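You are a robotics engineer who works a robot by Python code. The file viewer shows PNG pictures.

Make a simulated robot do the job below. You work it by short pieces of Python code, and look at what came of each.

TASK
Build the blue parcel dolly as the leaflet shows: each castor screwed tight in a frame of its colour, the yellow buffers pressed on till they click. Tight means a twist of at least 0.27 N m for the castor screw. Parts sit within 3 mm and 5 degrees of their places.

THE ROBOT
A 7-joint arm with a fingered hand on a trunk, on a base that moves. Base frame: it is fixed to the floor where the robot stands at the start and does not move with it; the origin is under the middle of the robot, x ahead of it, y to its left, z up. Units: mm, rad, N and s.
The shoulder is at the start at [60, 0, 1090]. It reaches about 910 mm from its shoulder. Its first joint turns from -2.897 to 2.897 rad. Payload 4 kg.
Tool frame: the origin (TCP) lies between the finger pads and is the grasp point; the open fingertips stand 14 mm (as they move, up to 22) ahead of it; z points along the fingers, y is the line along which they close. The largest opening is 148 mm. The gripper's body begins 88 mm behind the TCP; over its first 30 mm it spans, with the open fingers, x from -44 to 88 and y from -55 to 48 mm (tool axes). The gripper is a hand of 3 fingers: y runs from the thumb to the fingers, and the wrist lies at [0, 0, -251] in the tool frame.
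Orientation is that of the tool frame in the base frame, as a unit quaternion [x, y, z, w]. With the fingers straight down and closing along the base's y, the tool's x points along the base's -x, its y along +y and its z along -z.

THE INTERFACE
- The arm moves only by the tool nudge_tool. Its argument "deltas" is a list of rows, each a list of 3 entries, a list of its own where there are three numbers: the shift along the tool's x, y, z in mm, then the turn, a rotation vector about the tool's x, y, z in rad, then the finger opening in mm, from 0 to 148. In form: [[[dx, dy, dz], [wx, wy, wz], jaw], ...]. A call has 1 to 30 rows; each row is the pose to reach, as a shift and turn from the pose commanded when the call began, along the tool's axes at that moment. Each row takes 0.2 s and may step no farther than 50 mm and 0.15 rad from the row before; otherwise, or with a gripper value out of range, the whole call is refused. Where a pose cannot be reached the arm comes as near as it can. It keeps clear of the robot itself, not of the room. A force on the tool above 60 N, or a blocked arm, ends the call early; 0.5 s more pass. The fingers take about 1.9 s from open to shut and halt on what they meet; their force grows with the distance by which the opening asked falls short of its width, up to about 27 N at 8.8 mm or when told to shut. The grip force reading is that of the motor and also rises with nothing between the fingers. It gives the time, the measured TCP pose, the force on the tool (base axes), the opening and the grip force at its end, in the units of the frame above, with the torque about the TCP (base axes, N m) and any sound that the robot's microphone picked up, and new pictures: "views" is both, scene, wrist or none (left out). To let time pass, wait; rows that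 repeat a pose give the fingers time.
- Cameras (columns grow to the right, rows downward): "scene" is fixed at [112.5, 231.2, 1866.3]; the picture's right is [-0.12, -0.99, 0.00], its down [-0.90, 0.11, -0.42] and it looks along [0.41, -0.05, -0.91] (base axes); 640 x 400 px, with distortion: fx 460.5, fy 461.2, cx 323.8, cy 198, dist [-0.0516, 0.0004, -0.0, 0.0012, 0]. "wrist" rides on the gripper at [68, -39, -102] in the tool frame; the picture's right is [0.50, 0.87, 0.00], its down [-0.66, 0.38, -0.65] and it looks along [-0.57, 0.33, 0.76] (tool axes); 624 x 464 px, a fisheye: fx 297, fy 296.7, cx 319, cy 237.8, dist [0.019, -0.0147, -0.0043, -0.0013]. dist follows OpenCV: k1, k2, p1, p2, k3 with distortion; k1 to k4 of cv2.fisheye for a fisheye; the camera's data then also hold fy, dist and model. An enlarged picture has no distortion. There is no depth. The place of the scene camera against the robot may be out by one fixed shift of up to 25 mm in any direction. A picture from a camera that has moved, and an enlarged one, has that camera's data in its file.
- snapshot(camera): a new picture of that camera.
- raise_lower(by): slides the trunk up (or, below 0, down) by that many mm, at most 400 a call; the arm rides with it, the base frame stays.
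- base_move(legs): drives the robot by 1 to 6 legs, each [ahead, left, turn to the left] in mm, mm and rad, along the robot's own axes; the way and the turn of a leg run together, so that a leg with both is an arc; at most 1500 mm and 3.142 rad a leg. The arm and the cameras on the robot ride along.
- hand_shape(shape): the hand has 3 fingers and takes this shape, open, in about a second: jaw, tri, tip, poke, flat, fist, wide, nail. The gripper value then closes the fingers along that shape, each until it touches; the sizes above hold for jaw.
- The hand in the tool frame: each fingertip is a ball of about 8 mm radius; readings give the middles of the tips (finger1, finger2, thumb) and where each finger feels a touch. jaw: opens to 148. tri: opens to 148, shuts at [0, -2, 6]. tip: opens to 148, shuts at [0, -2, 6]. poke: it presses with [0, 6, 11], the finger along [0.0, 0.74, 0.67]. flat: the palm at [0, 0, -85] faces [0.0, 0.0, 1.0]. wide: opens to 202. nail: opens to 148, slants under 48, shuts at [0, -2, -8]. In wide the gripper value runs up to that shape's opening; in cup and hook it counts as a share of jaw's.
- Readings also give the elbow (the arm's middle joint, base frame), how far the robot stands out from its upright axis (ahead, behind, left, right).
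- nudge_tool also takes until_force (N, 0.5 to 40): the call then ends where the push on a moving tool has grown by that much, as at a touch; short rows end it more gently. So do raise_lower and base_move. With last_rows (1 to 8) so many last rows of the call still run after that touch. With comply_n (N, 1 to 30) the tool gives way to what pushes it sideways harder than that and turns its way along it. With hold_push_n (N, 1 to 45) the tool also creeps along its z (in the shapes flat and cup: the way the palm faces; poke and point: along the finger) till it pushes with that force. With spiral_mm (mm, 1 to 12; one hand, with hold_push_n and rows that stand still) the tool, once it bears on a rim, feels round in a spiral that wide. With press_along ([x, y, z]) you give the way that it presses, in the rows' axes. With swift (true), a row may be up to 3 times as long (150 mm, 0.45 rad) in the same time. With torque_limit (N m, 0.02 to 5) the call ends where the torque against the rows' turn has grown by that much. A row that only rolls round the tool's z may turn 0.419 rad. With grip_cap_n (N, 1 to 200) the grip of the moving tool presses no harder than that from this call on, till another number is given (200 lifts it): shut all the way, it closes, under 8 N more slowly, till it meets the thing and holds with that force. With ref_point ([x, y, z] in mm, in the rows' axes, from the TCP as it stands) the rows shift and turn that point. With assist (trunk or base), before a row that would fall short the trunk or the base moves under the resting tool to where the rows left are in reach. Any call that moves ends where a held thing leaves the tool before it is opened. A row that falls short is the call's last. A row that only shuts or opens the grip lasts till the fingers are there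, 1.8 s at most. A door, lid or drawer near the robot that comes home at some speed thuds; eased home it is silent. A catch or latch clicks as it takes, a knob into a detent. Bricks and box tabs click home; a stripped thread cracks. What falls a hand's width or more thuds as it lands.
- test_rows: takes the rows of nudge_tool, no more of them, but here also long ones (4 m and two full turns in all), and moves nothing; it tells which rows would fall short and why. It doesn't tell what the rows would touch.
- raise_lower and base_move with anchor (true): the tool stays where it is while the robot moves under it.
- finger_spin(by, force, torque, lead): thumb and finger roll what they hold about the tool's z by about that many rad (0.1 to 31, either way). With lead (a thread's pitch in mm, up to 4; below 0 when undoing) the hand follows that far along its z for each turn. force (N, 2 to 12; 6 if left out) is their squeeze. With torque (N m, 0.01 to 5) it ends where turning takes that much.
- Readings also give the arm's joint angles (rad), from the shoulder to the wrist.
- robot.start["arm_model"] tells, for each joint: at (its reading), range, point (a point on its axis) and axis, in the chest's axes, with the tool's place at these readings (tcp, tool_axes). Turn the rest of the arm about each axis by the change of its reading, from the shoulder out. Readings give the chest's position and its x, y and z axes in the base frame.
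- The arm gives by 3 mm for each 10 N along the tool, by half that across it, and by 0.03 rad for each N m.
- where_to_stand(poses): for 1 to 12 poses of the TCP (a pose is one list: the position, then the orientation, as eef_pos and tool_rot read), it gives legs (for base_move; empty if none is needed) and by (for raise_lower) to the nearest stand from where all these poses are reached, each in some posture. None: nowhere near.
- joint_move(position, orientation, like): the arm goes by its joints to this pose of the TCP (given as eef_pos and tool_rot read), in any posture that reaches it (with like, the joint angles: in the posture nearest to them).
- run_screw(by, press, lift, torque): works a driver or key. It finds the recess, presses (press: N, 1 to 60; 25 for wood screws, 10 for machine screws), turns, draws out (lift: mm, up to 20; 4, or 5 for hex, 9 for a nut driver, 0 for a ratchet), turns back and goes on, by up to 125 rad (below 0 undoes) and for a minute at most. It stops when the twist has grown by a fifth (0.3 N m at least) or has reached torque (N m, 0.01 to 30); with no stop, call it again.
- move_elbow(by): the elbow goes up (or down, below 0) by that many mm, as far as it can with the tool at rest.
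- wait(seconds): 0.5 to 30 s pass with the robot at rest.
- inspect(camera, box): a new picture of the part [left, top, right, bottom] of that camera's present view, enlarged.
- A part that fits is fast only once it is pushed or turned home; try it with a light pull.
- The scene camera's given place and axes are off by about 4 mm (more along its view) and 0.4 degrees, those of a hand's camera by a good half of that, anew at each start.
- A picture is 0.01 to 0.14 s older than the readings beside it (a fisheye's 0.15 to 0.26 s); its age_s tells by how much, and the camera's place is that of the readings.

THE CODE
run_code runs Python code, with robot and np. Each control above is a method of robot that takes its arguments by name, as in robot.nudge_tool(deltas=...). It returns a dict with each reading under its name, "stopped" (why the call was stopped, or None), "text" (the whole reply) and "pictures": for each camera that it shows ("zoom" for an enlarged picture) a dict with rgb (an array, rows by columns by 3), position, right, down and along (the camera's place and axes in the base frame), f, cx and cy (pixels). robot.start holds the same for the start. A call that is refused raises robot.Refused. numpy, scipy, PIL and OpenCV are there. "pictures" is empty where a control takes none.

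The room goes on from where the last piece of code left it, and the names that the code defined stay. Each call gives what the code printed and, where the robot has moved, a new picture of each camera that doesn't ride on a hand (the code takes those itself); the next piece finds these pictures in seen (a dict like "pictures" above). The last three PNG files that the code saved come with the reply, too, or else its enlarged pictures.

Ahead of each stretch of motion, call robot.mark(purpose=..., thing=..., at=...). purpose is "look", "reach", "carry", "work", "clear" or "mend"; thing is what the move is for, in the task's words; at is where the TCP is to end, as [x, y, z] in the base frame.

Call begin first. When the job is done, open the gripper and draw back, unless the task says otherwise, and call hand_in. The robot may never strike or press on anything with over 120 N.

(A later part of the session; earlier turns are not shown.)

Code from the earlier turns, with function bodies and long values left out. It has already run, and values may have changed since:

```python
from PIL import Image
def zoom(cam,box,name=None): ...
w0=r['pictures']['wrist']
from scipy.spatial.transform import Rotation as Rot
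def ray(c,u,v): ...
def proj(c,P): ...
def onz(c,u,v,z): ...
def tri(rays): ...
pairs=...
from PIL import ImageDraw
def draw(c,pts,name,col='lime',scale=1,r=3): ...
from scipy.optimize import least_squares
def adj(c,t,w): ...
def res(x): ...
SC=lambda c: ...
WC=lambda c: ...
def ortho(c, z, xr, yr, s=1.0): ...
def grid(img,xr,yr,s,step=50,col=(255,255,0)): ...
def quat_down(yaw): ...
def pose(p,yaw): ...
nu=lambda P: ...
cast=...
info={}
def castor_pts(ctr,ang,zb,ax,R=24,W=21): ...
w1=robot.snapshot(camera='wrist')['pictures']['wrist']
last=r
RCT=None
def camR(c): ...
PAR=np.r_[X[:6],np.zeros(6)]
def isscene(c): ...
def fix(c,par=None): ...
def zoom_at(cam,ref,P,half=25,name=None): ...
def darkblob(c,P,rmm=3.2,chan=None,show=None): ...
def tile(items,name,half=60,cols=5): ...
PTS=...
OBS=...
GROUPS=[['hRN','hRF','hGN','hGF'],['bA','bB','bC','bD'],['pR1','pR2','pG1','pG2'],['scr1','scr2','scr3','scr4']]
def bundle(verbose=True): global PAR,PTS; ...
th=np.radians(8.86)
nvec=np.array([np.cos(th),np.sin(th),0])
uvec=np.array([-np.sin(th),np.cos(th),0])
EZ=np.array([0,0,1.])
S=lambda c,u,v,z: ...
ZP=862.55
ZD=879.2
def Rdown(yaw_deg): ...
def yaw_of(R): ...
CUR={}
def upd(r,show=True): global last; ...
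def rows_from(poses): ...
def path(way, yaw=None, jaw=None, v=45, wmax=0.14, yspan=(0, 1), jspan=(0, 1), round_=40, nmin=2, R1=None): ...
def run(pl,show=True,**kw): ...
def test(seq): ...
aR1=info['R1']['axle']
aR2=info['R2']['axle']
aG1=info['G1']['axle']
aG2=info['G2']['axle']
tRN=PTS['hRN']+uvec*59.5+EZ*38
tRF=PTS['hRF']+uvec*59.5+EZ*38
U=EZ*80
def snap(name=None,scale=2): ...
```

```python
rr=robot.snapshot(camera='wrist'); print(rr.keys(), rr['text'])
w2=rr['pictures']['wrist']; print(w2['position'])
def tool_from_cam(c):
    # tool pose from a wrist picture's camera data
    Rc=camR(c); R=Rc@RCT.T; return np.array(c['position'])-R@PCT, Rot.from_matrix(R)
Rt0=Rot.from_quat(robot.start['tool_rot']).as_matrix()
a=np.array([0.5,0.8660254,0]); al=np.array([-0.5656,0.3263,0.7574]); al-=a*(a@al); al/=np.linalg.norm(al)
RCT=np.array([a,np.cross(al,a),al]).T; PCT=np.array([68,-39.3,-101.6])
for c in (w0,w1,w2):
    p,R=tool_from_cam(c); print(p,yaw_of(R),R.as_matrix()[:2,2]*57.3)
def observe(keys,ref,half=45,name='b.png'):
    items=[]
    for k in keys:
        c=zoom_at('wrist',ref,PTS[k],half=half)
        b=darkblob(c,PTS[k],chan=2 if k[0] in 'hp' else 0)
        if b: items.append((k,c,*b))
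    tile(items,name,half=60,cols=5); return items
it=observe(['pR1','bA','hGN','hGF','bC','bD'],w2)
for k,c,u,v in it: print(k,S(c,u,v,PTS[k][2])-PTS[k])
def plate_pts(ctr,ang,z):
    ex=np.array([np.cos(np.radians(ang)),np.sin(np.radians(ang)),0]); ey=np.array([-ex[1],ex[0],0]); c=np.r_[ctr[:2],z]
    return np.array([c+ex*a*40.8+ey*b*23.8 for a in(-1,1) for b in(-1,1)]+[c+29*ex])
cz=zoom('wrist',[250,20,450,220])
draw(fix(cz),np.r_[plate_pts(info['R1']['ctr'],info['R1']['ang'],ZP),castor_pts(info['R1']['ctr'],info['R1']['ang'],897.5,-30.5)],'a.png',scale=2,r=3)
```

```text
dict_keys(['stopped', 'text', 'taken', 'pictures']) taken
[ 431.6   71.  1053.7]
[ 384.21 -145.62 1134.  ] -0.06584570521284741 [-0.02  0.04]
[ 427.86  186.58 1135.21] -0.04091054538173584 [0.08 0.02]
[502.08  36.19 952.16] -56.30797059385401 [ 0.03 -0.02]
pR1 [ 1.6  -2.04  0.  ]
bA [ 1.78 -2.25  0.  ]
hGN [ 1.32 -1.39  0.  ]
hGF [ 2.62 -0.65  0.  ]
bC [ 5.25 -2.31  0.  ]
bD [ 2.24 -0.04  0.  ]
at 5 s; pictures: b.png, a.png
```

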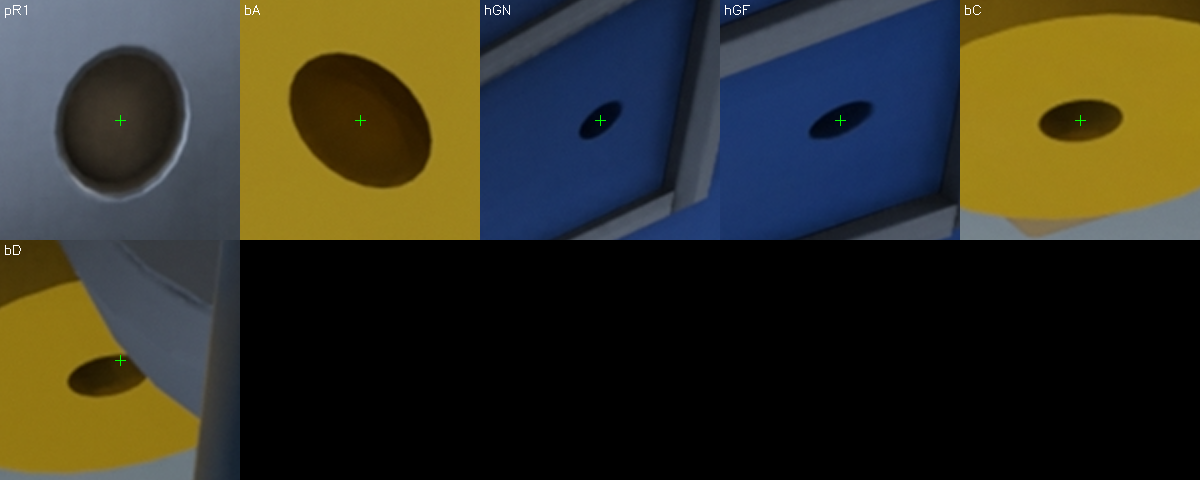

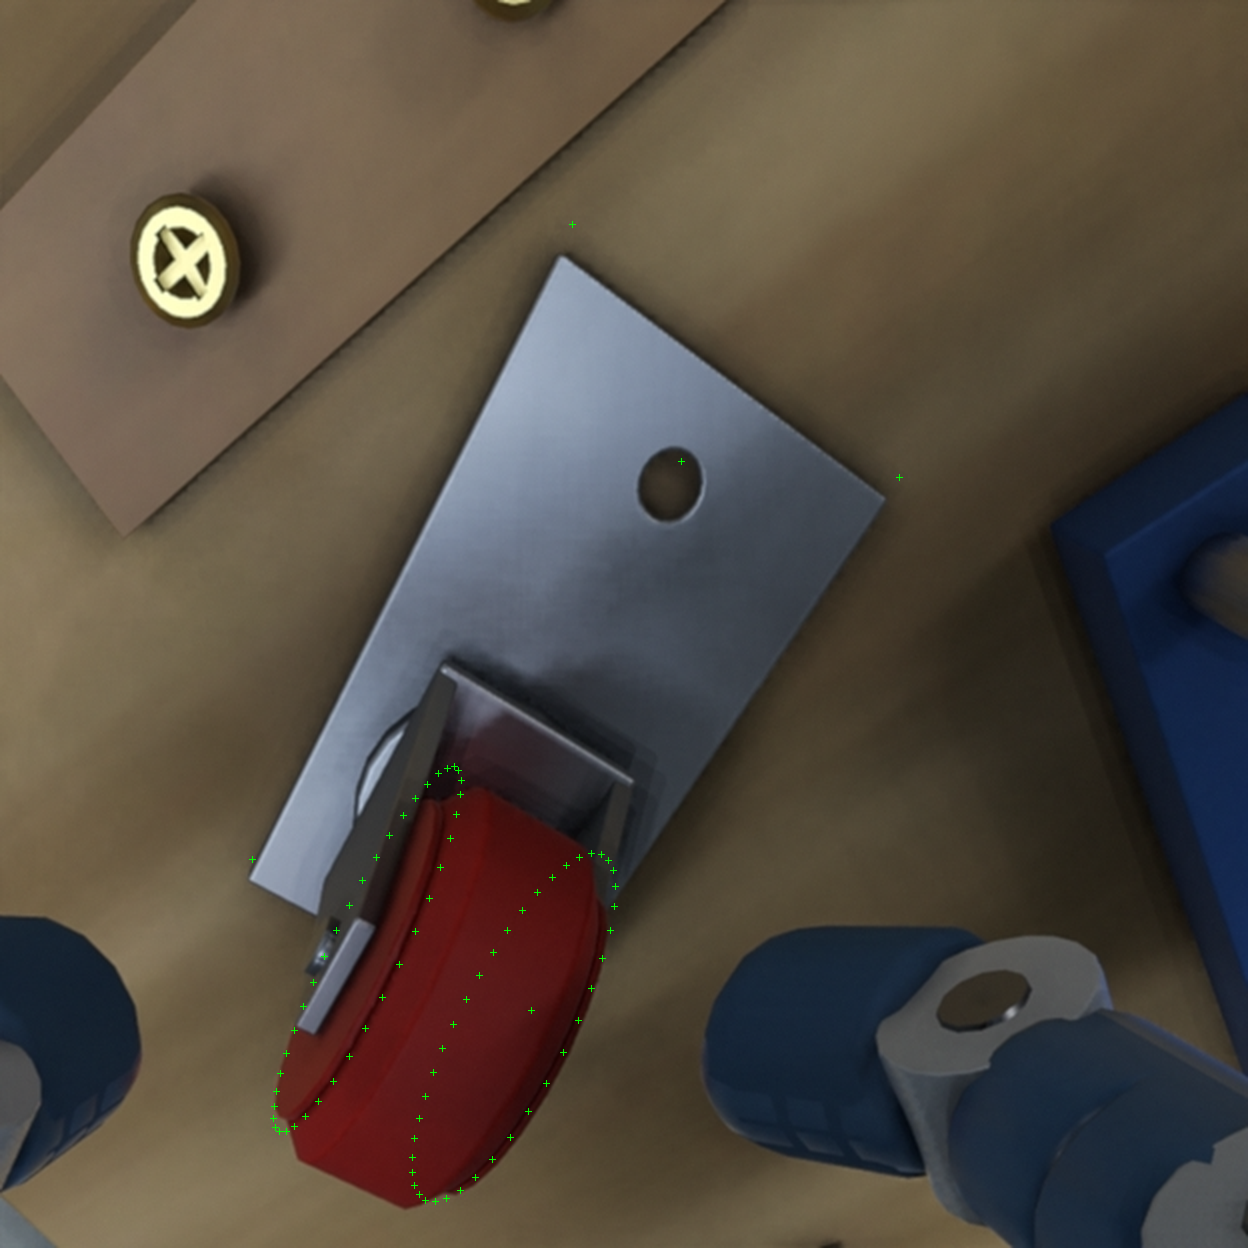

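```python
OBS+=[o for o in it if o[0]!='bD']
OBS.append(('scr1',cz,185/2-0.25,261/2-0.25))
VIEWS={}
def bundle(verbose=True):
    global PAR,PTS,VIEWS
    keys=[k for k in PTS if any(o[0]==k for o in OBS)]
    views=[]; vi=[]
    for o in OBS:
        if isscene(o[1]): vi.append(-1); continue
        for i,p in enumerate(views):
            if np.linalg.norm(p-o[1]['position'])<0.3: vi.append(i); break
        else: views.append(np.array(o[1]['position'])); vi.append(len(views)-1)
    D=np.array([ray(c,u,v)[1] for k,c,u,v in OBS]); O=np.array([c['position'] for k,c,u,v in OBS],float)
    RR=np.array([camR(c) for k,c,u,v in OBS]); ki=np.array([keys.index(o[0]) for o in OBS]); vi=np.array(vi); sc_=vi<0
    nk=len(keys); nv=len(views)
    gi=[[keys.index(k) for k in g if k in keys] for g in GROUPS]
    def f(x,det=False):
        par=x[:12]; P=x[12:12+3*nk].reshape(-1,3); V=x[12+3*nk:].reshape(-1,6)
        t=np.where(sc_[:,None],par[:3],RR@par[6:9]+V[vi,:3]); w=np.where(sc_[:,None],par[3:6],RR@par[9:12]+V[vi,3:])
        dd=Rot.from_rotvec(w).apply(D); q=P[ki]-O-t
        sig=np.where(sc_,0.25,0.1+0.0005*np.linalg.norm(q,axis=1))
        e=np.cross(dd,q)
        out=[(e/sig[:,None]).ravel(),par[:3]/15,par[3:6]/0.005,par[6:9]/1.4,par[9:12]/0.0025,(V/np.array([.6,.6,.6,.001,.001,.001])).ravel()]
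        for g in gi:
            if len(g): out.append((P[g,2]-P[g,2].mean())/0.15)
        return (np.linalg.norm(e,axis=1),V) if det else np.concatenate(out)
    x0=np.r_[PAR,np.array([PTS[k] for k in keys]).ravel(),np.zeros(6*nv)]
    s=least_squares(f,x0,x_scale='jac',loss='soft_l1',f_scale=2.5)
    PAR=s.x[:12].copy()
    for k,p in zip(keys,s.x[12:12+3*nk].reshape(-1,3)): PTS[k]=p.copy()
    E,V=f(s.x,True); VIEWS=list(zip(views,V))
    print('scene',PAR[:3],PAR[3:6]*57.3,'wrist',PAR[6:9],PAR[9:]*57.3,'cost',round(s.cost,1))
    if verbose:
        print(np.c_[V[:,:3],V[:,3:]*57.3][-4:])
        for k in keys: print(k,PTS[k],[round(float(e),2) for e,o in zip(E,OBS) if o[0]==k][-6:])
def viewcorr(c):
    for p,V in VIEWS:
        if np.linalg.norm(p-c['position'])<0.3: return V
    return np.zeros(6)
def fix(c,par=None):
    par=PAR if par is None else par
    if isscene(c): return adj(c,par[:3],par[3:6])
    R=camR(c); V=viewcorr(c); return adj(c,R@par[6:9]+V[:3],R@par[9:12]+V[3:])
bundle()
p,R=tool_from_cam(w2); print(p+viewcorr(w2)[:3])
```

```text
scene [ 14.12  -2.39 -16.38] [ 0.01 -0.36 -0.49] wrist [-1.03 -0.71 -0.79] [-0.01 -0.02 -0.01] cost 13.7
[[ 0.33 -0.    0.49  0.02 -0.06  0.05]
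 [-0.13 -0.17 -0.12  0.01  0.01 -0.02]
 [-0.22  0.18 -0.33  0.02  0.05 -0.03]]
hRN [515.71 390.99 879.41] [0.05, 0.1]
hRF [650.47 411.93 879.39] [0.06, 0.26, 0.02]
hGN [540.23 234.48 879.41] [0.04, 0.42, 0.08, 0.15]
hGF [675.04 255.68 879.41] [0.05, 0.13, 0.05, 0.06]
bA [447.   -40.33 876.16] [0.22, 0.2, 0.05, 0.08]
bB [441.47 197.32 876.13] [0.19, 0.39, 0.09]
bC [763.59  10.31 876.16] [0.03, 0.41, 0.22]
bD [768.35  74.07 876.15] [0.0]
pR1 [469.72  84.6  862.78] [0.14, 0.28, 0.08, 0.12]
pR2 [651.99 583.4  862.76] [0.05, 0.21]
pG1 [614.4    1.42 862.77] [0.0]
pG2 [704.63  52.81 862.78] [0.02, 0.04]
scr1 [426.1   45.65 878.08] [0.26, 0.29, 0.07]
scr2 [419.75  85.17 878.04] [0.21, 0.39]
scr3 [413.7  124.63 878.08] [0.22, 0.4]
scr4 [407.57 164.33 878.04] [0.06, 0.15]
[501.87  36.37 951.83]
at 5 s; pictures: none, as the robot has not moved
```

```python
def refresh_castors():
    global ZP,ZD
    ZP=PTS['pR1'][2]; ZD=PTS['hRN'][2]
    for k in info:
        d=info[k]; d['ctr']=PTS['p'+k]-29*d['ex']; d['axle']=d['ctr']+d['ax']*d['ex']+EZ*35
refresh_castors()
def anchor(c):
    p,R=tool_from_cam(c); CUR['p']=p+viewcorr(c)[:3]
def upd(r,show=True,cmd=None):
    global last
    last=r
    pm=np.array(r['eef_pos'],float); Rm=Rot.from_quat(r['tool_rot']); CUR['pm']=pm
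    if cmd is None or r['stopped'] or np.linalg.norm(cmd[0]-pm)>6:
        CUR['p']=pm; CUR['R']=Rm
    else:
        CUR['p']=np.array(cmd[0],float); CUR['R']=cmd[1]
    y=yaw_of(CUR['R']); y0=CUR.get('yaw',0); CUR['yaw']=y+360*round((CUR.get('yawcmd',y0)-y)/360)
    if show:
        keep=[l for l in r['text'].split('\n') if not l.startswith(('chest','stands','robot x','shape','elbow','tool_rot','trunk','joints allow'))]
        print('\n'.join(keep)); print('yaw meas',round(yaw_of(Rm),2),'tilt',Rm.as_matrix()[:2,2]*57.3,'meas-cmd',None if cmd is None else pm-cmd[0],'stopped',r['stopped'])
    return r
def run(pl,show=True,**kw):
    poses,y1,j1=pl
    for i in range(0,len(poses),30):
        ch=poses[i:i+30]
        r=robot.nudge_tool(deltas=rows_from(ch),**kw)
        CUR['yawcmd']=y1 if i+30>=len(poses) else CUR['yaw']+ (y1-CUR['yaw'])*30/(len(poses)-i); CUR['jaw']=ch[-1][2]
        upd(r,show,ch[-1] if 'hold_push_n' not in kw and 'comply_n' not in kw else None)
        if r['stopped']: break
    return r
def grip(j,n=1,**kw):
    return run(([(CUR['p'],CUR['R'],j)]*n,CUR['yaw'],j),**kw)
def join(pl,j,n=1):
    poses,y,_=pl; return poses+[(poses[-1][0],poses[-1][1],j)]*n,y,j
anchor(w2); CUR['R']=Rdown(info['R1']['ang']-180); CUR['yaw']=info['R1']['ang']-180
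ty=CUR['R'].as_matrix()[:,1]
g=info['R1']['axle']+6.5*ty+EZ*5.5
print(g)
robot.mark(purpose='reach',thing='red castor',at=[float(a) for a in g])
r=run(join(path([np.r_[g[:2],930],g],v=22),0),grip_cap_n=16)
w3=snap('a.png')
```

```text
[508.15  38.71 903.28]
clock: 7.4
eef_pos: [507.9, 36.2, 904.9]
wrist_force: [-0.8, 0.9, -0.5]
wrist_torque: [0.07, 0.05, -0.01]
opening: 33.6
grasp_force: 16.2
fingertips: [[17.7, 12.1, 4.9], [-13.2, 10.2, 4.5], [0.3, -25.5, 5.5]]
touch: [[14.3, 9.9, 7.0], [-11.3, 4.8, 2.6], [0.3, -21.0, 5.0]]
joint angles: [0.346, 0.679, -0.4, 1.632, 0.316, 0.899, -1.456]
yaw meas -56.21 tilt [-0.1   0.05] meas-cmd [-0.25 -2.51  1.62] stopped None
at 8 s; pictures: scene, a.png
```

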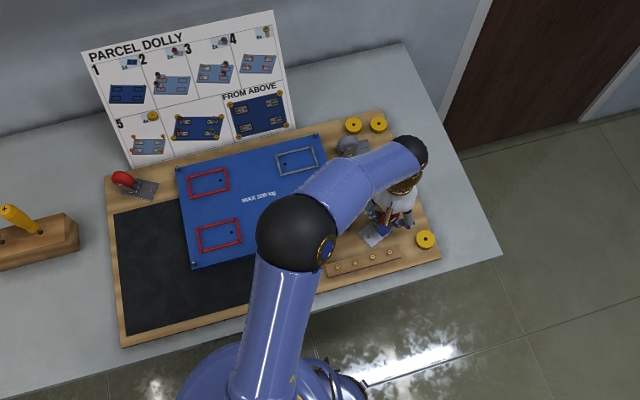

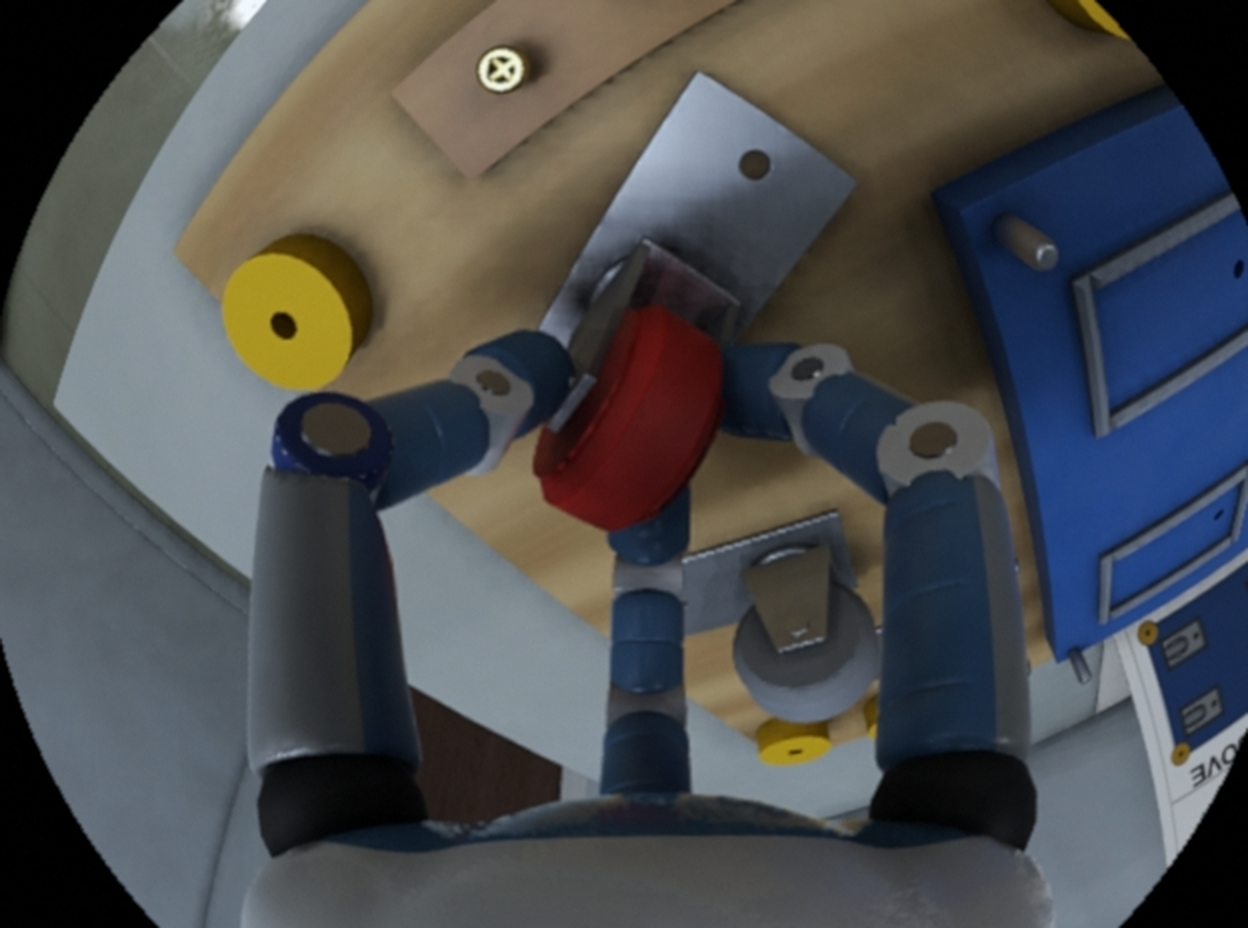

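```python
from scipy.ndimage import map_coordinates, gaussian_filter
def edge_fit(c,model,x0,free,search=(14,7,4),prior=None,name=None,feat=None,verbose=True):
    """model(x)-> (points Nx3, tangents Nx3). fits x[free] to image edges."""
    cc=fix(c); img=c['rgb'].astype(float) if feat is None else feat(c['rgb'].astype(float))[...,None]
    img=gaussian_filter(img,(1,1,0)); x=np.array(x0,float); free=list(free)
    for sr in search:
        P,T=model(x); uv=proj(cc,P); tt=proj(cc,P+0.2*T)-uv; tt/=np.linalg.norm(tt,axis=1)[:,None]; nn=np.c_[-tt[:,1],tt[:,0]]
        s=np.arange(-sr-1,sr+1.01,0.25)
        G=uv[:,None,:]+s[None,:,None]*nn[:,None,:]
        prof=np.stack([map_coordinates(img[...,k],[G[...,1],G[...,0]],order=1,mode='nearest') for k in range(img.shape[2])],-1)
        gr=np.linalg.norm(prof[:,8:]-prof[:,:-8],axis=2); ss=s[4:-4]
        i=np.argmax(gr*np.exp(-0.5*(ss/(1.5*sr))**2),1); off=ss[i]; st_=gr.max(1)
        ok=(st_>4)&(uv[:,0]>3)&(uv[:,1]>3)&(uv[:,0]<img.shape[1]-4)&(uv[:,1]<img.shape[0]-4)
        tgt=uv+off[:,None]*nn
        def f(z):
            y=x.copy(); y[free]=z; e=((proj(cc,model(y)[0])-tgt)*nn).sum(1)[ok]
            return np.r_[e,[] if prior is None else (y-np.array(x0))[free]/np.array(prior)[free]]
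        sol=least_squares(f,x[free],loss='cauchy',f_scale=max(0.8,sr/6),diff_step=None,x_scale='jac'); x[free]=sol.x
    e=f(x[free])[:ok.sum()]
    if verbose: print('fit n',ok.sum(),'of',len(ok),'med err px',round(float(np.median(np.abs(e))),2),x)
    if name:
        im=Image.fromarray(c['rgb']).resize((c['rgb'].shape[1]*2,c['rgb'].shape[0]*2),Image.LANCZOS); d=ImageDraw.Draw(im)
        for (u,v) in proj(cc,model(x)[0])*2+.5: d.ellipse([u-1,v-1,u+1,v+1],fill='lime')
        for (u,v) in tgt[ok]*2+.5: d.point([u,v],fill='red')
        im.save(name)
    return x
def seg(a,b,n):
    a=np.array(a,float);b=np.array(b,float); t=np.linspace(0.04,0.96,n)[:,None]; return a+(b-a)*t,np.tile((b-a)/np.linalg.norm(b-a),(n,1))
def circ(c,r,n):
    t=np.linspace(0,2*np.pi,n,endpoint=False); return np.array(c)+r*np.c_[np.cos(t),np.sin(t),0*t],np.c_[-np.sin(t),np.cos(t),0*t]
def placed(parts,x):
    R=Rot.from_euler('ZYX',x[3:6],degrees=True); P=np.vstack([p for p,t in parts]); T=np.vstack([t for p,t in parts])
    return R.apply(P)+x[:3],R.apply(T)
# plate model: origin at its hole (top face), +x toward the hole end.  x=[X,Y,Z,yaw,pitch,roll,halfwidth,end,holeR]
def plate_model(x):
    w,e,r=x[6:9]
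    return placed([seg((e,-w,0),(e,w,0),24),seg((e,-w,0),(-62,-w,0),36),seg((e,w,0),(-30,w,0),22),circ((0,0,0),r,20)],x)
cz=zoom('wrist',[250,20,450,220])
xp=edge_fit(cz,plate_model,[*PTS['pR1'],info['R1']['ang'],0,0,23.7,11.7,3.4],[0,1,3,6,7,8],search=(30,14,7,4),name='a.png')
p,R=tool_from_cam(cz); print(p,CUR['p'],'hole in tool',R.inv().apply(xp[:3]-p),'rel yaw',xp[3]-180-yaw_of(R))
```

```text
fit n 98 of 102 med err px 0.2 [472.48  84.03 862.78 122.96   0.     0.    23.83  11.8    3.86]
[508.19  36.63 904.93] [508.15  38.71 903.28] hole in tool [59.13 -3.24 42.33] rel yaw -0.8403535672275169
at 8 s; pictures: a.png
```

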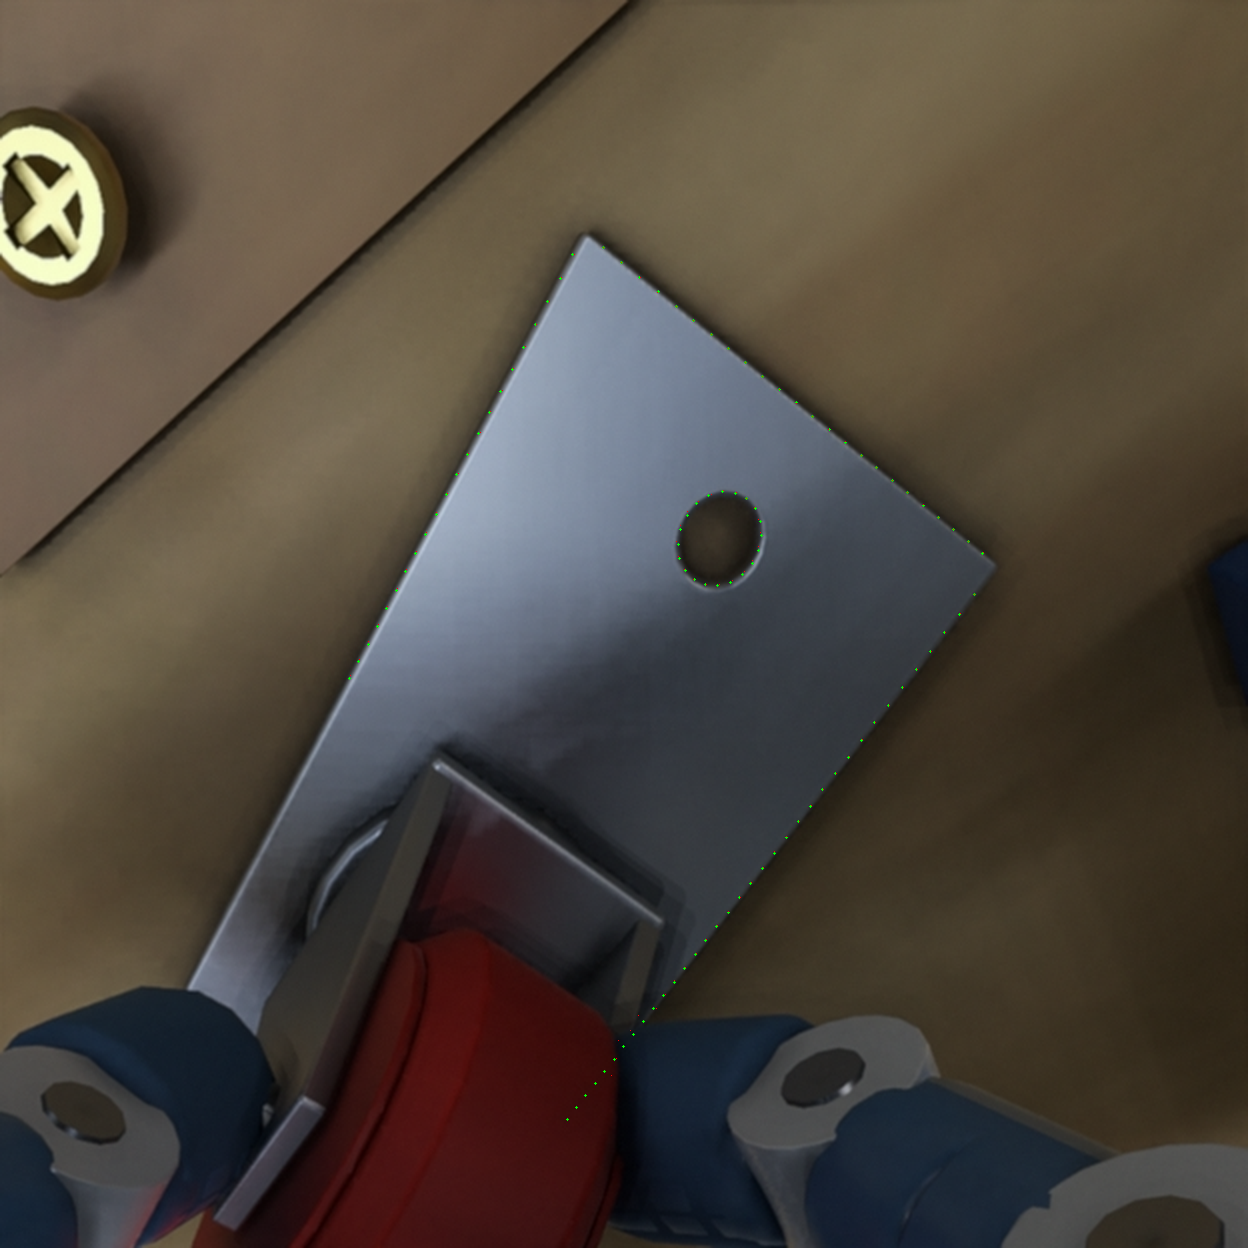

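```python
def inhand(cz,xp):
    p,R=tool_from_cam(cz); V=viewcorr(cz); p=p+V[:3]; R=Rot.from_rotvec(V[3:])*R
    return R.inv().apply(xp[:3]-p), R.inv()*Rot.from_euler('ZYX',xp[3:6],degrees=True)
hin,Rin=inhand(cz,xp)
def tool_for(hole,ang,dz,level=False):
    Rp=Rot.from_euler('z',ang,degrees=True); R=Rp*Rin.inv()
    if level: R=Rdown(yaw_of(R))
    return np.r_[hole[:2],ZD+3+dz]-R.apply(hin),R
ANG_R=np.degrees(th)-90; ANG_G=np.degrees(th)+90
pt,Rt_=tool_for(PTS['hRN'],ANG_R,16,True); yw=yaw_of(Rt_); print(pt,yw)
robot.mark(purpose='carry',thing='red castor',at=[float(a) for a in pt-EZ*16])
pl=path([np.r_[CUR['p'][:2],980],np.r_[pt[:2],980],pt],yaw=yw,yspan=(0.08,0.95),round_=45)
print(len(pl[0])); print(robot.test_rows(deltas=rows_from(pl[0]))['text'])
r=run(pl)
w4=snap('a.png')
```

```text
[502.55 448.73 940.74] 99.70035356722752
25
every row is in reach
fingertips at the last pose, as now bent (base frame): [[493.0, 429.0, 938.0], [491.0, 460.0, 938.0], [528.0, 453.0, 936.0]]
clock: 12.9
eef_pos: [501.9, 447.9, 941.4]
wrist_force: [-0.4, -0.6, -1.8]
wrist_torque: [-0.03, -0.02, -0.01]
opening: 32.1
grasp_force: 16.3
fingertips: [[15.9, 10.1, 4.3], [-13.2, 7.4, 3.8], [0.3, -25.5, 5.5]]
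touch: [[15.9, 6.2, 5.7], [-12.5, 4.0, 3.9], [-0.3, -22.4, 6.1]]
joint angles: [-0.094, 0.382, 0.225, 1.962, -0.112, 0.81, -2.93]
yaw meas 99.66 tilt [-0.09  0.07] meas-cmd [-0.65 -0.83  0.66] stopped None
at 13 s; pictures: scene, a.png
```

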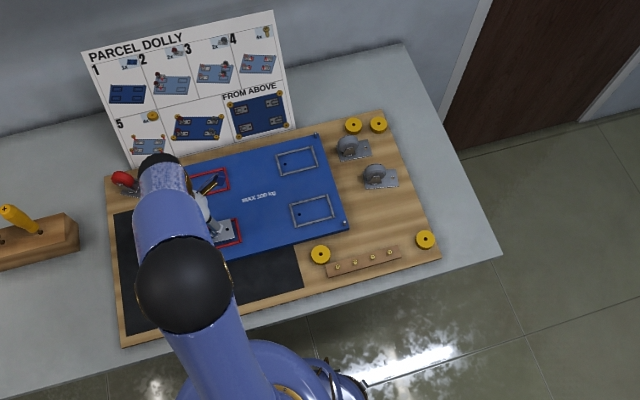

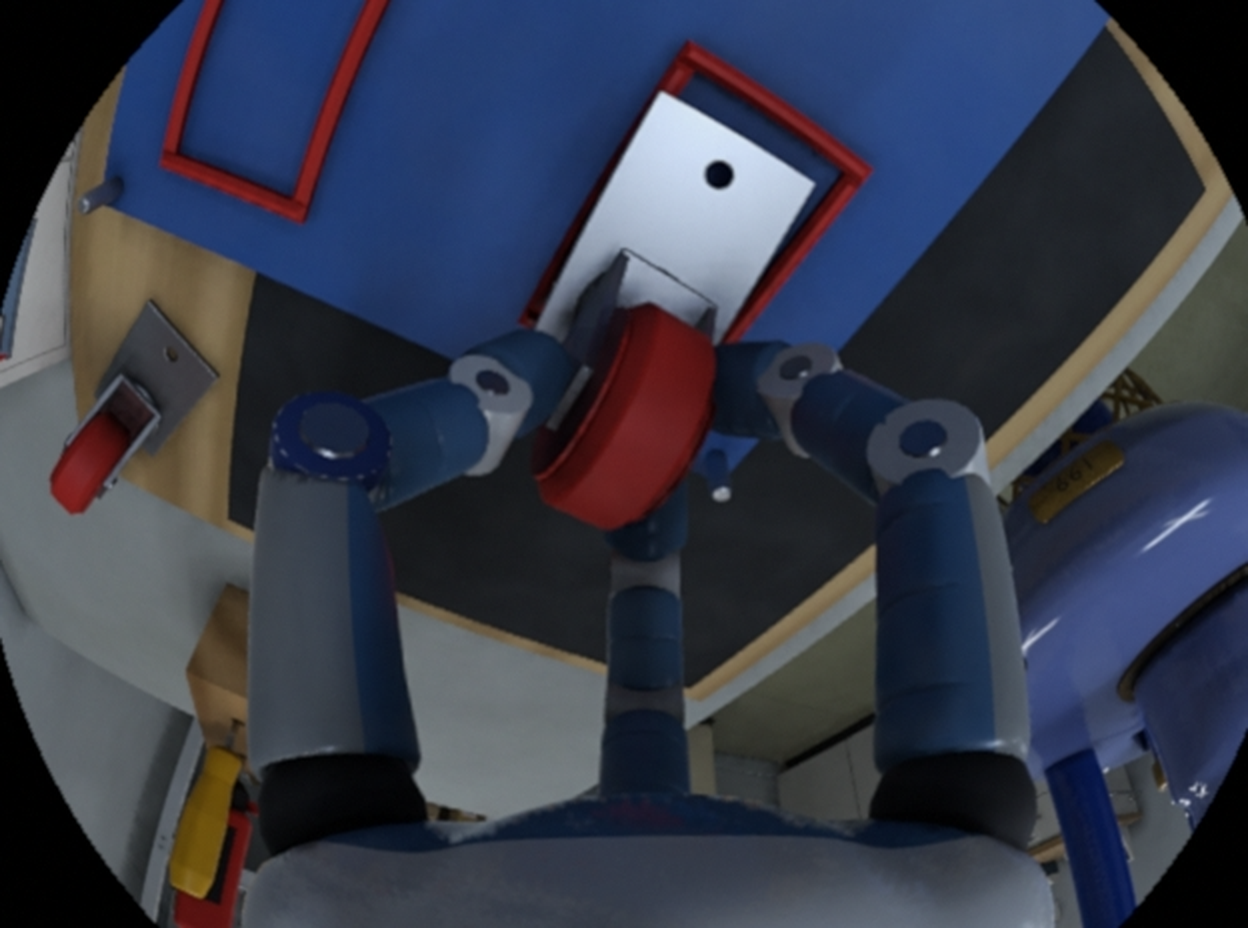

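```python
cz=zoom('wrist',[250,10,450,210],'b.png')
```

```text
at 13 s; pictures: b.png
```

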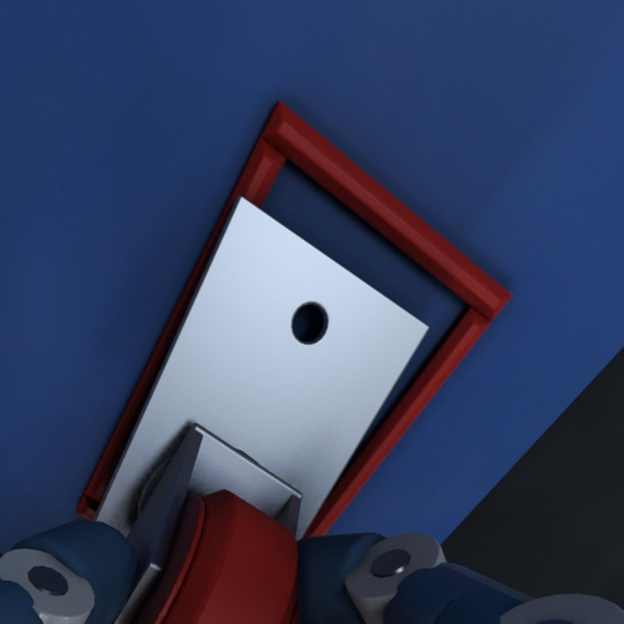

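```python
def plate_init(c,cor):
    # cor: pixel of corner(-y), corner(+y), hole, point on -y edge far, point on +y edge far
    cc=fix(c); p,R=tool_from_cam(c); h=p+R.apply(hin); e=(R*Rin).as_euler('ZYX',degrees=True)
    x0=np.r_[h,e]
    def f(x):
        Rm=Rot.from_euler('ZYX',x[3:6],degrees=True)
        P=Rm.apply([[11.8,cor[5]*23.8,0],[11.8,-cor[5]*23.8,0],[0,0,0],[x[6],cor[5]*23.8,0],[x[7],-cor[5]*23.8,0]])+x[:3]
        return np.r_[(proj(cc,P)-np.array(cor[:5])).ravel(),(x[3:6]-x0[3:6])/10]
    return least_squares(f,np.r_[x0,-60,-30]).x[:6]
def plate_model(x):
    w,e,r=x[6:9]
    # tool y is minus the plate's y when the hand points down
    return placed([seg((e,-w,0),(e,w,0),24),seg((e,w,0),(-62,w,0),36),seg((e,-w,0),(-30,-w,0),22),circ((0,0,0),r,20)],x)
x0=plate_init(cz,[(241,197),(429,326),(310,323),(99,516),(315,522),1]); print(x0)
xp=edge_fit(cz,plate_model,[*x0,23.83,11.8,3.86],[0,1,2,3,4,5],search=(6,4,3),name='a.png')
hin2,Rin2=inhand(cz,xp); print(hin,hin2,(Rin2*Rin.inv()).as_rotvec(degrees=True))
def frame_model(x):
    w,e,z=x[6:9]
    return placed([seg((e,-w,z),(e,w,z),24),seg((e,w,z),(-70,w,z),36),seg((e,-w,z),(-45,-w,z),26)],x)
xf=edge_fit(cz,frame_model,[*PTS['hRN'],ANG_R,0,0,30.7,18.5,2.5],[0,1,3,6],search=(8,5,3),name='b.png',feat=lambda a:a[...,0]-a[...,2])
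print(xf[:3]-PTS['hRN'],xf[3]-ANG_R)
```

```text
[517.8  400.71 887.05 -78.93  13.96  -0.57]
fit n 102 of 102 med err px 0.06 [517.95 400.79 887.48 -79.    11.35   1.15  23.83  11.8    3.86]
[59.13 -3.24 42.33] [51.01 -6.49 54.17] [  1.33 -11.    -2.08]
fit n 84 of 86 med err px 0.95 [513.93 391.94 879.41 -78.53   0.     0.    29.92  18.5    2.5 ]
[-1.78  0.95  0.  ] 2.6067300828490687
at 13 s; pictures: a.png, b.png
```

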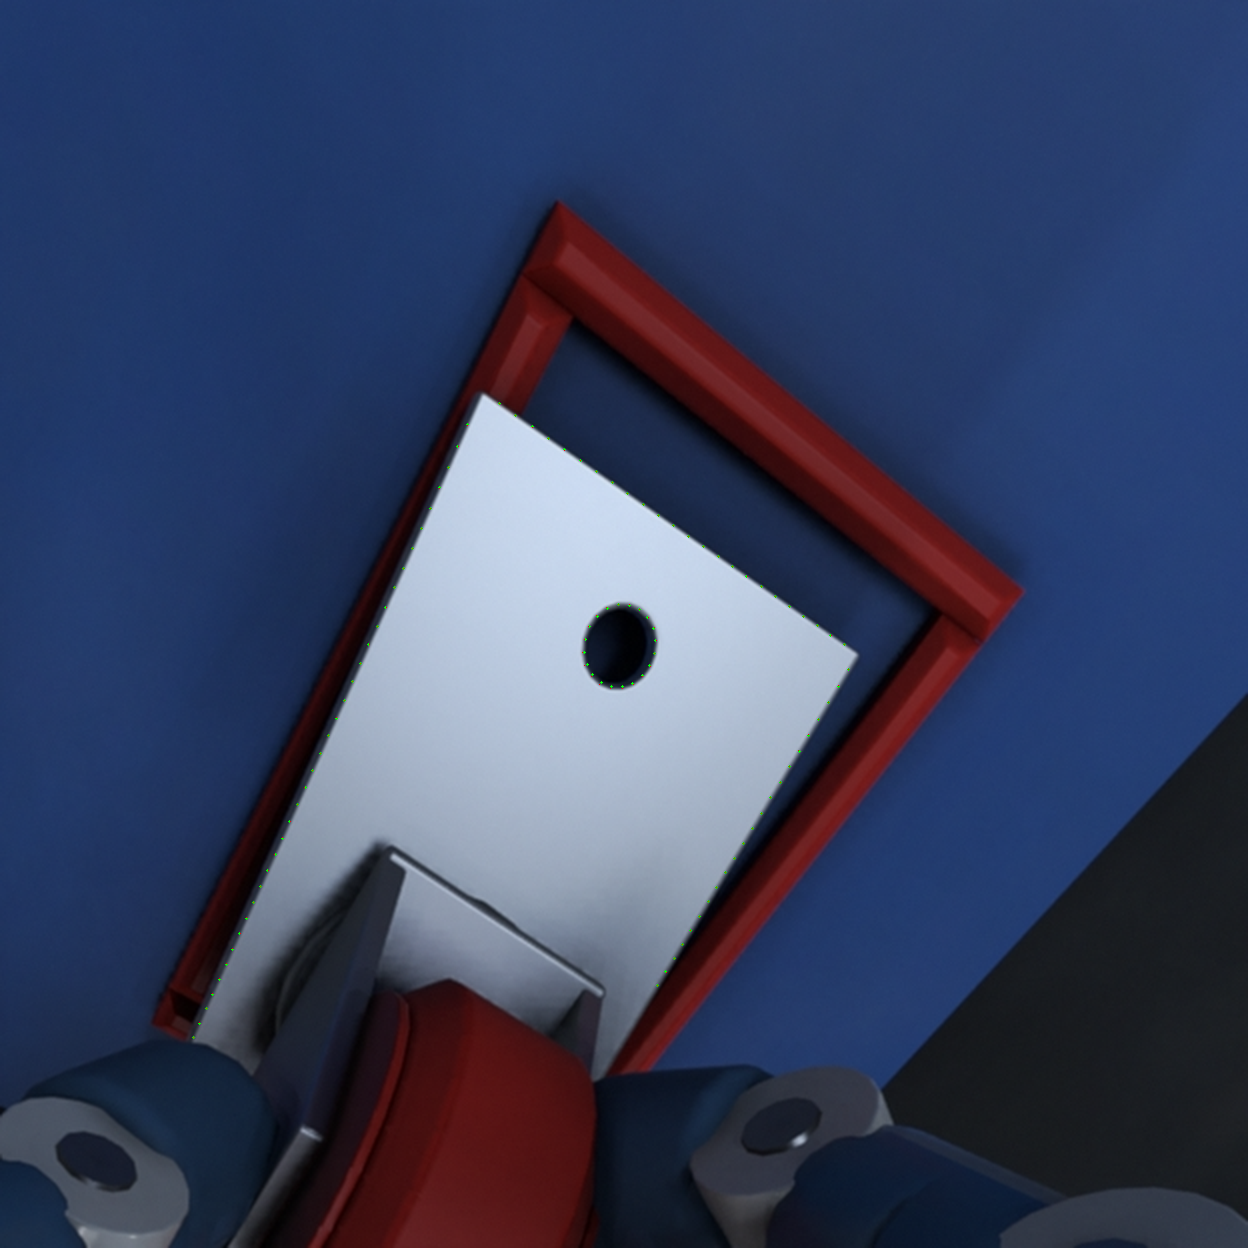

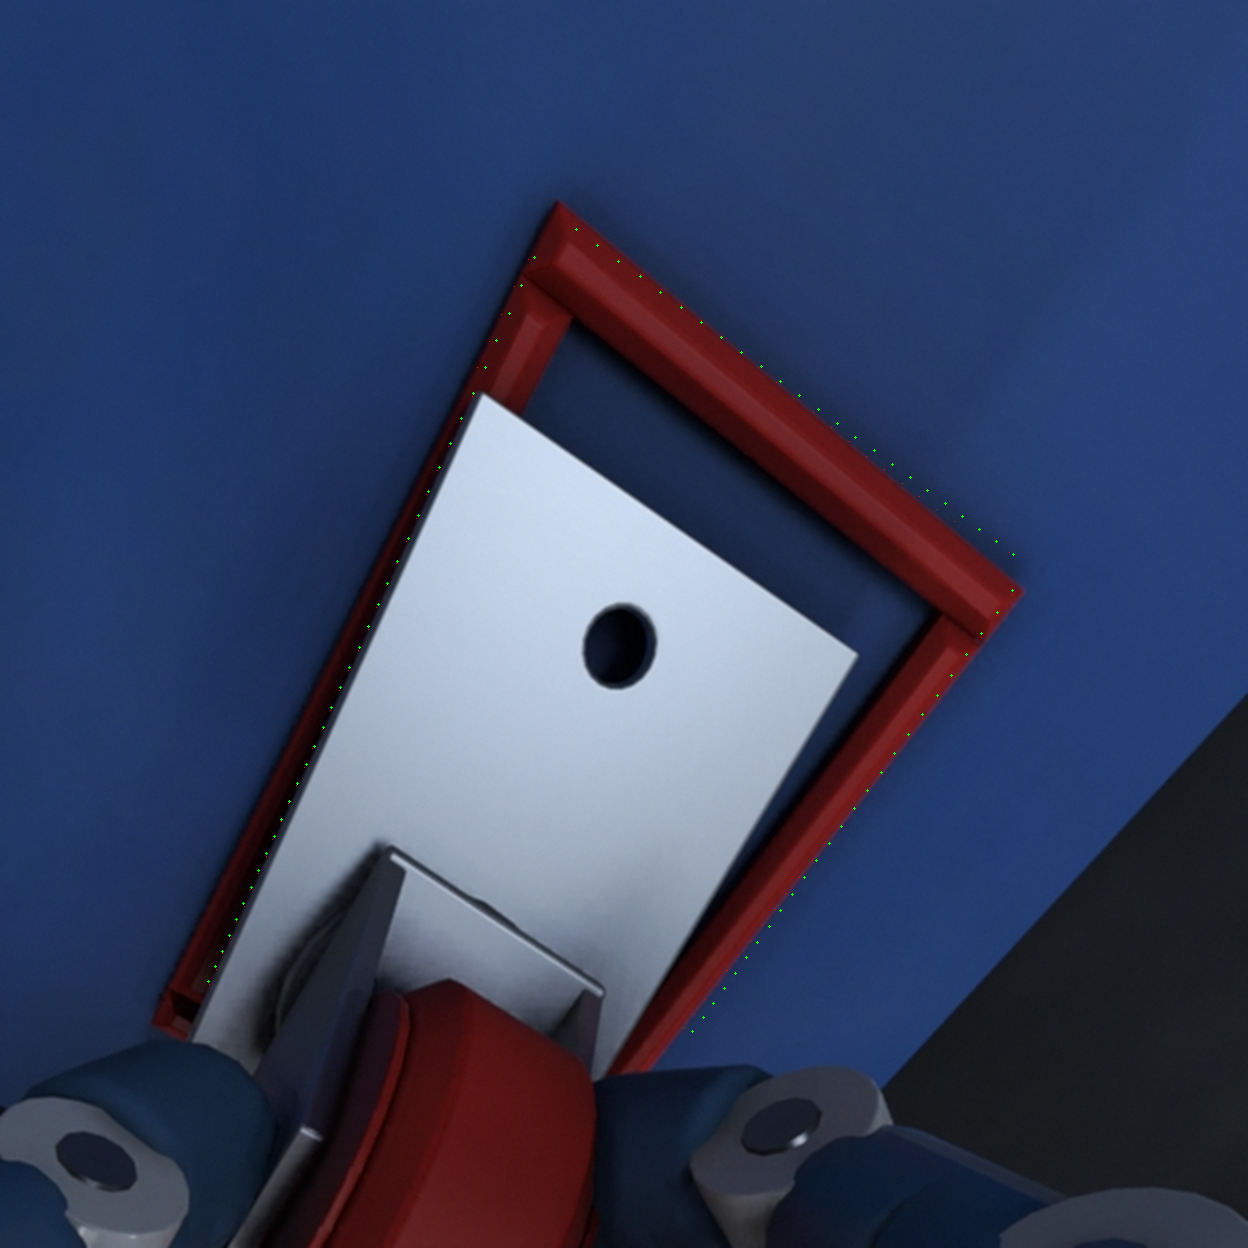

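```python
for uv in [(279,100),(511,295),(76,511)]:
    print(nu(S(cz,*uv,ZD+2.5))-nu(PTS['hRN']))
red=lambda a: 200*(a[...,0]+5)/(a.sum(2)+15)
xf=edge_fit(cz,frame_model,[*(PTS['hRN']-nvec*0),ANG_R,0,0,30.7,18.5,2.5],[0,1,3,6],search=(20,10,5,3),name='b.png',feat=red,prior=[1,1,1,.3,1,1,.3,1,1])
print(xf[:3]-PTS['hRN'],xf[3]-ANG_R)
```

```text
[ 29.29 -16.82   2.5 ]
[-31.65 -16.65   2.5 ]
[29.34 78.06  2.5 ]
fit n 86 of 86 med err px 0.01 [514.34 392.49 879.41 -81.22   0.     0.    30.67  18.5    2.5 ]
[-1.36  1.5   0.  ] -0.0847819163675183
at 13 s; pictures: b.png
```

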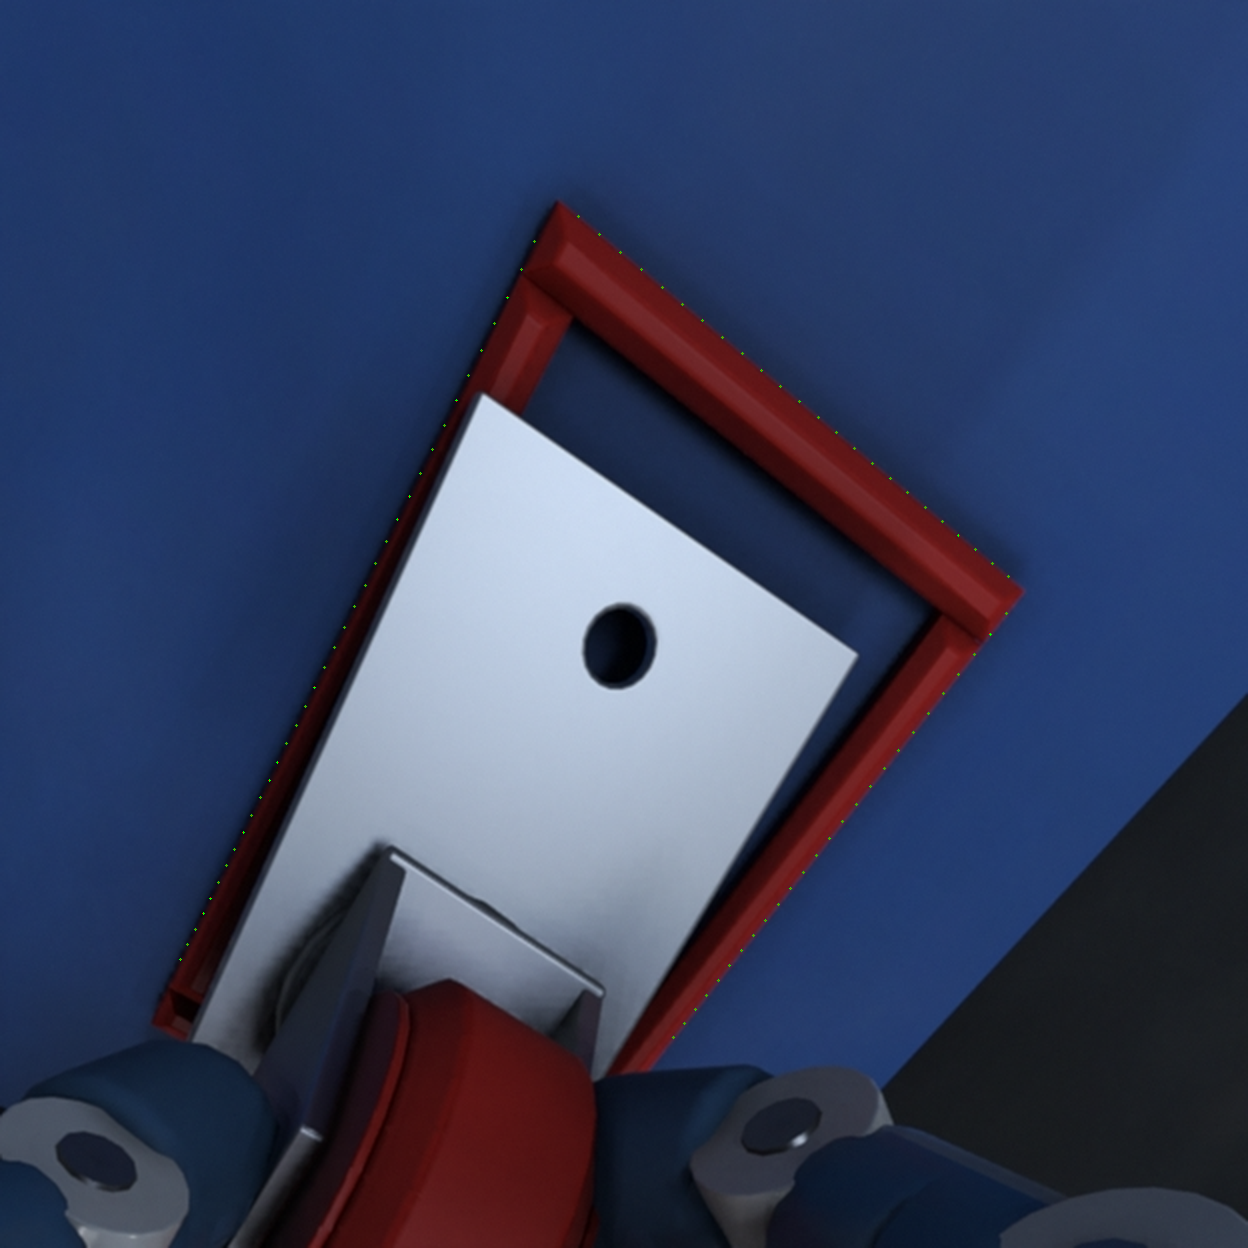

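```python
def seat_pose(cz,xp,xf,piv=(-5,0,6),roll=True):
    p,R=tool_from_cam(cz); V=viewcorr(cz); p=p+V[:3]; R=Rot.from_rotvec(V[3:])*R
    Rp=Rot.from_euler('ZYX',xp[3:6],degrees=True); c=p+R.apply(piv)
    ax=Rot.from_euler('z',xp[3],degrees=True).apply([0,1,0]); Q=Rot.from_rotvec(-ax*np.radians(xp[4]))
    h=c+Q.apply(xp[:3]-c); Rp=Q*Rp
    D=Rot.from_euler('z',xf[3],degrees=True)*Rp.inv()
    if not roll: D=Rot.from_euler('z',xf[3]-xp[3],degrees=True)
    tgt=np.r_[xf[:2],xf[2]+3]
    dp=tgt+D.apply(p-h)-p
    return dp,D
dp,D=seat_pose(cz,xp,xf); print(dp,D.as_rotvec(degrees=True))
p0=CUR['p'].copy(); R0=CUR['R']
poses=[]
for s,zf in [(0.5,0),(1,0.03),(1,0.2),(1,0.4),(1,0.6),(1,0.75),(1,0.88),(1,1.0),(1,1.08),(1,1.16)]:
    poses.append((p0+np.r_[dp[:2]*s,dp[2]*zf],Rot.from_rotvec(D.as_rotvec()*s)*R0,0))
r=run((poses,CUR['yaw']+D.as_rotvec(degrees=True)[2],0),until_force=6)
cz=zoom('wrist',[250,10,450,210],'b.png')
```

```text
[ -2.14   0.69 -16.94] [-0.2   1.13 -2.22]
clock: 15.1
eef_pos: [499.5, 449.9, 930.6]
wrist_force: [-0.3, -0.2, -0.5]
wrist_torque: [-0.07, -0.03, 0.0]
opening: 32.2
grasp_force: 15.5
fingertips: [[15.9, 10.1, 4.3], [-13.7, 8.2, 5.0], [-0.3, -27.3, 5.7]]
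touch: [[16.2, 6.3, 7.1], [-11.6, 4.7, 4.9], [-0.3, -22.4, 5.5]]
joint angles: [-0.108, 0.41, 0.218, 1.958, -0.119, 0.808, -2.883]
stopped in row 8: the force on the tool changed by as much as was asked; the commanded pose now lies on the row's line, as far along as the tool got
yaw meas 97.54 tilt [-1.36 -0.33] meas-cmd [-0.91  0.48  9.5 ] stopped stopped in row 8: the force on the tool changed by as much as was asked; the commanded pose now lies on the row's line, as far along as the tool got
at 15 s; pictures: scene, b.png
```

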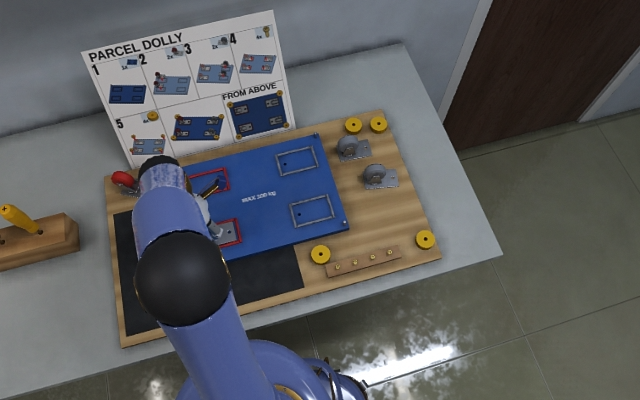

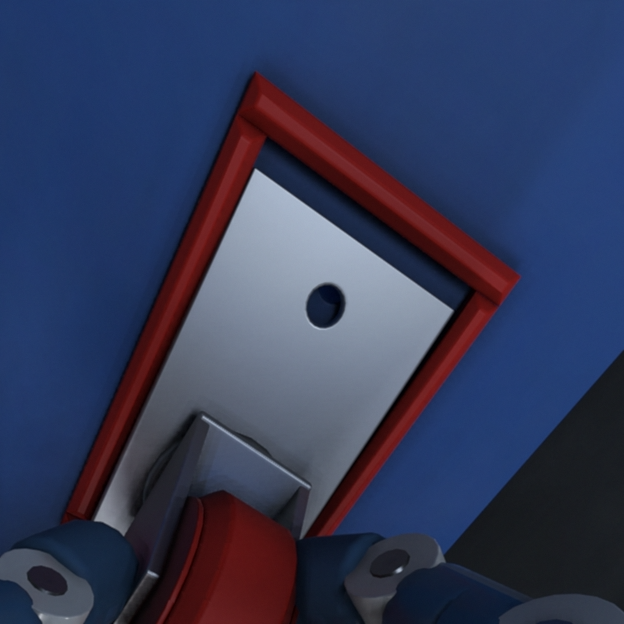

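```python
def fitboth(cz,hk,ang,x0=None,feat=red,sr=(20,10,5,3)):
    xf=edge_fit(cz,frame_model,[*PTS[hk],ang,0,0,30.7,18.5,2.5],[0,1,2,3],search=sr,name='b.png',feat=feat,prior=[1,1,.7,.3,1,1,.3,1,1])
    xp=edge_fit(cz,plate_model,[*x0,23.83,11.8,3.86],[0,1,2,3,4,5],search=(6,4,3),name='a.png')
    Rf=Rot.from_euler('z',xf[3],degrees=True)
    print('plate hole rel frame hole (along, across, up of seat)',Rf.inv().apply(xp[:3]-xf[:3])-[0,0,3],'yaw',round(xp[3]-xf[3],2),'pitch,roll',xp[4:6])
    return xp,xf
hin,Rin=hin2,Rin2
x0=plate_init(cz,[(255,169),(455,308),(325,305),(99,521),(311,530),1])
xp,xf=fitboth(cz,'hRN',ANG_R,x0)
```

```text
fit n 86 of 86 med err px 0.01 [513.31 390.46 880.84 -81.14   0.     0.    30.7   18.5    2.5 ]
fit n 102 of 102 med err px 0.22 [512.81 394.58 882.95 -81.21   3.78  -0.07  23.83  11.8    3.86]
plate hole rel frame hole (along, across, up of seat) [-4.14  0.15 -0.89] yaw -0.08 pitch,roll [ 3.78 -0.07]
at 15 s; pictures: b.png, a.png
```

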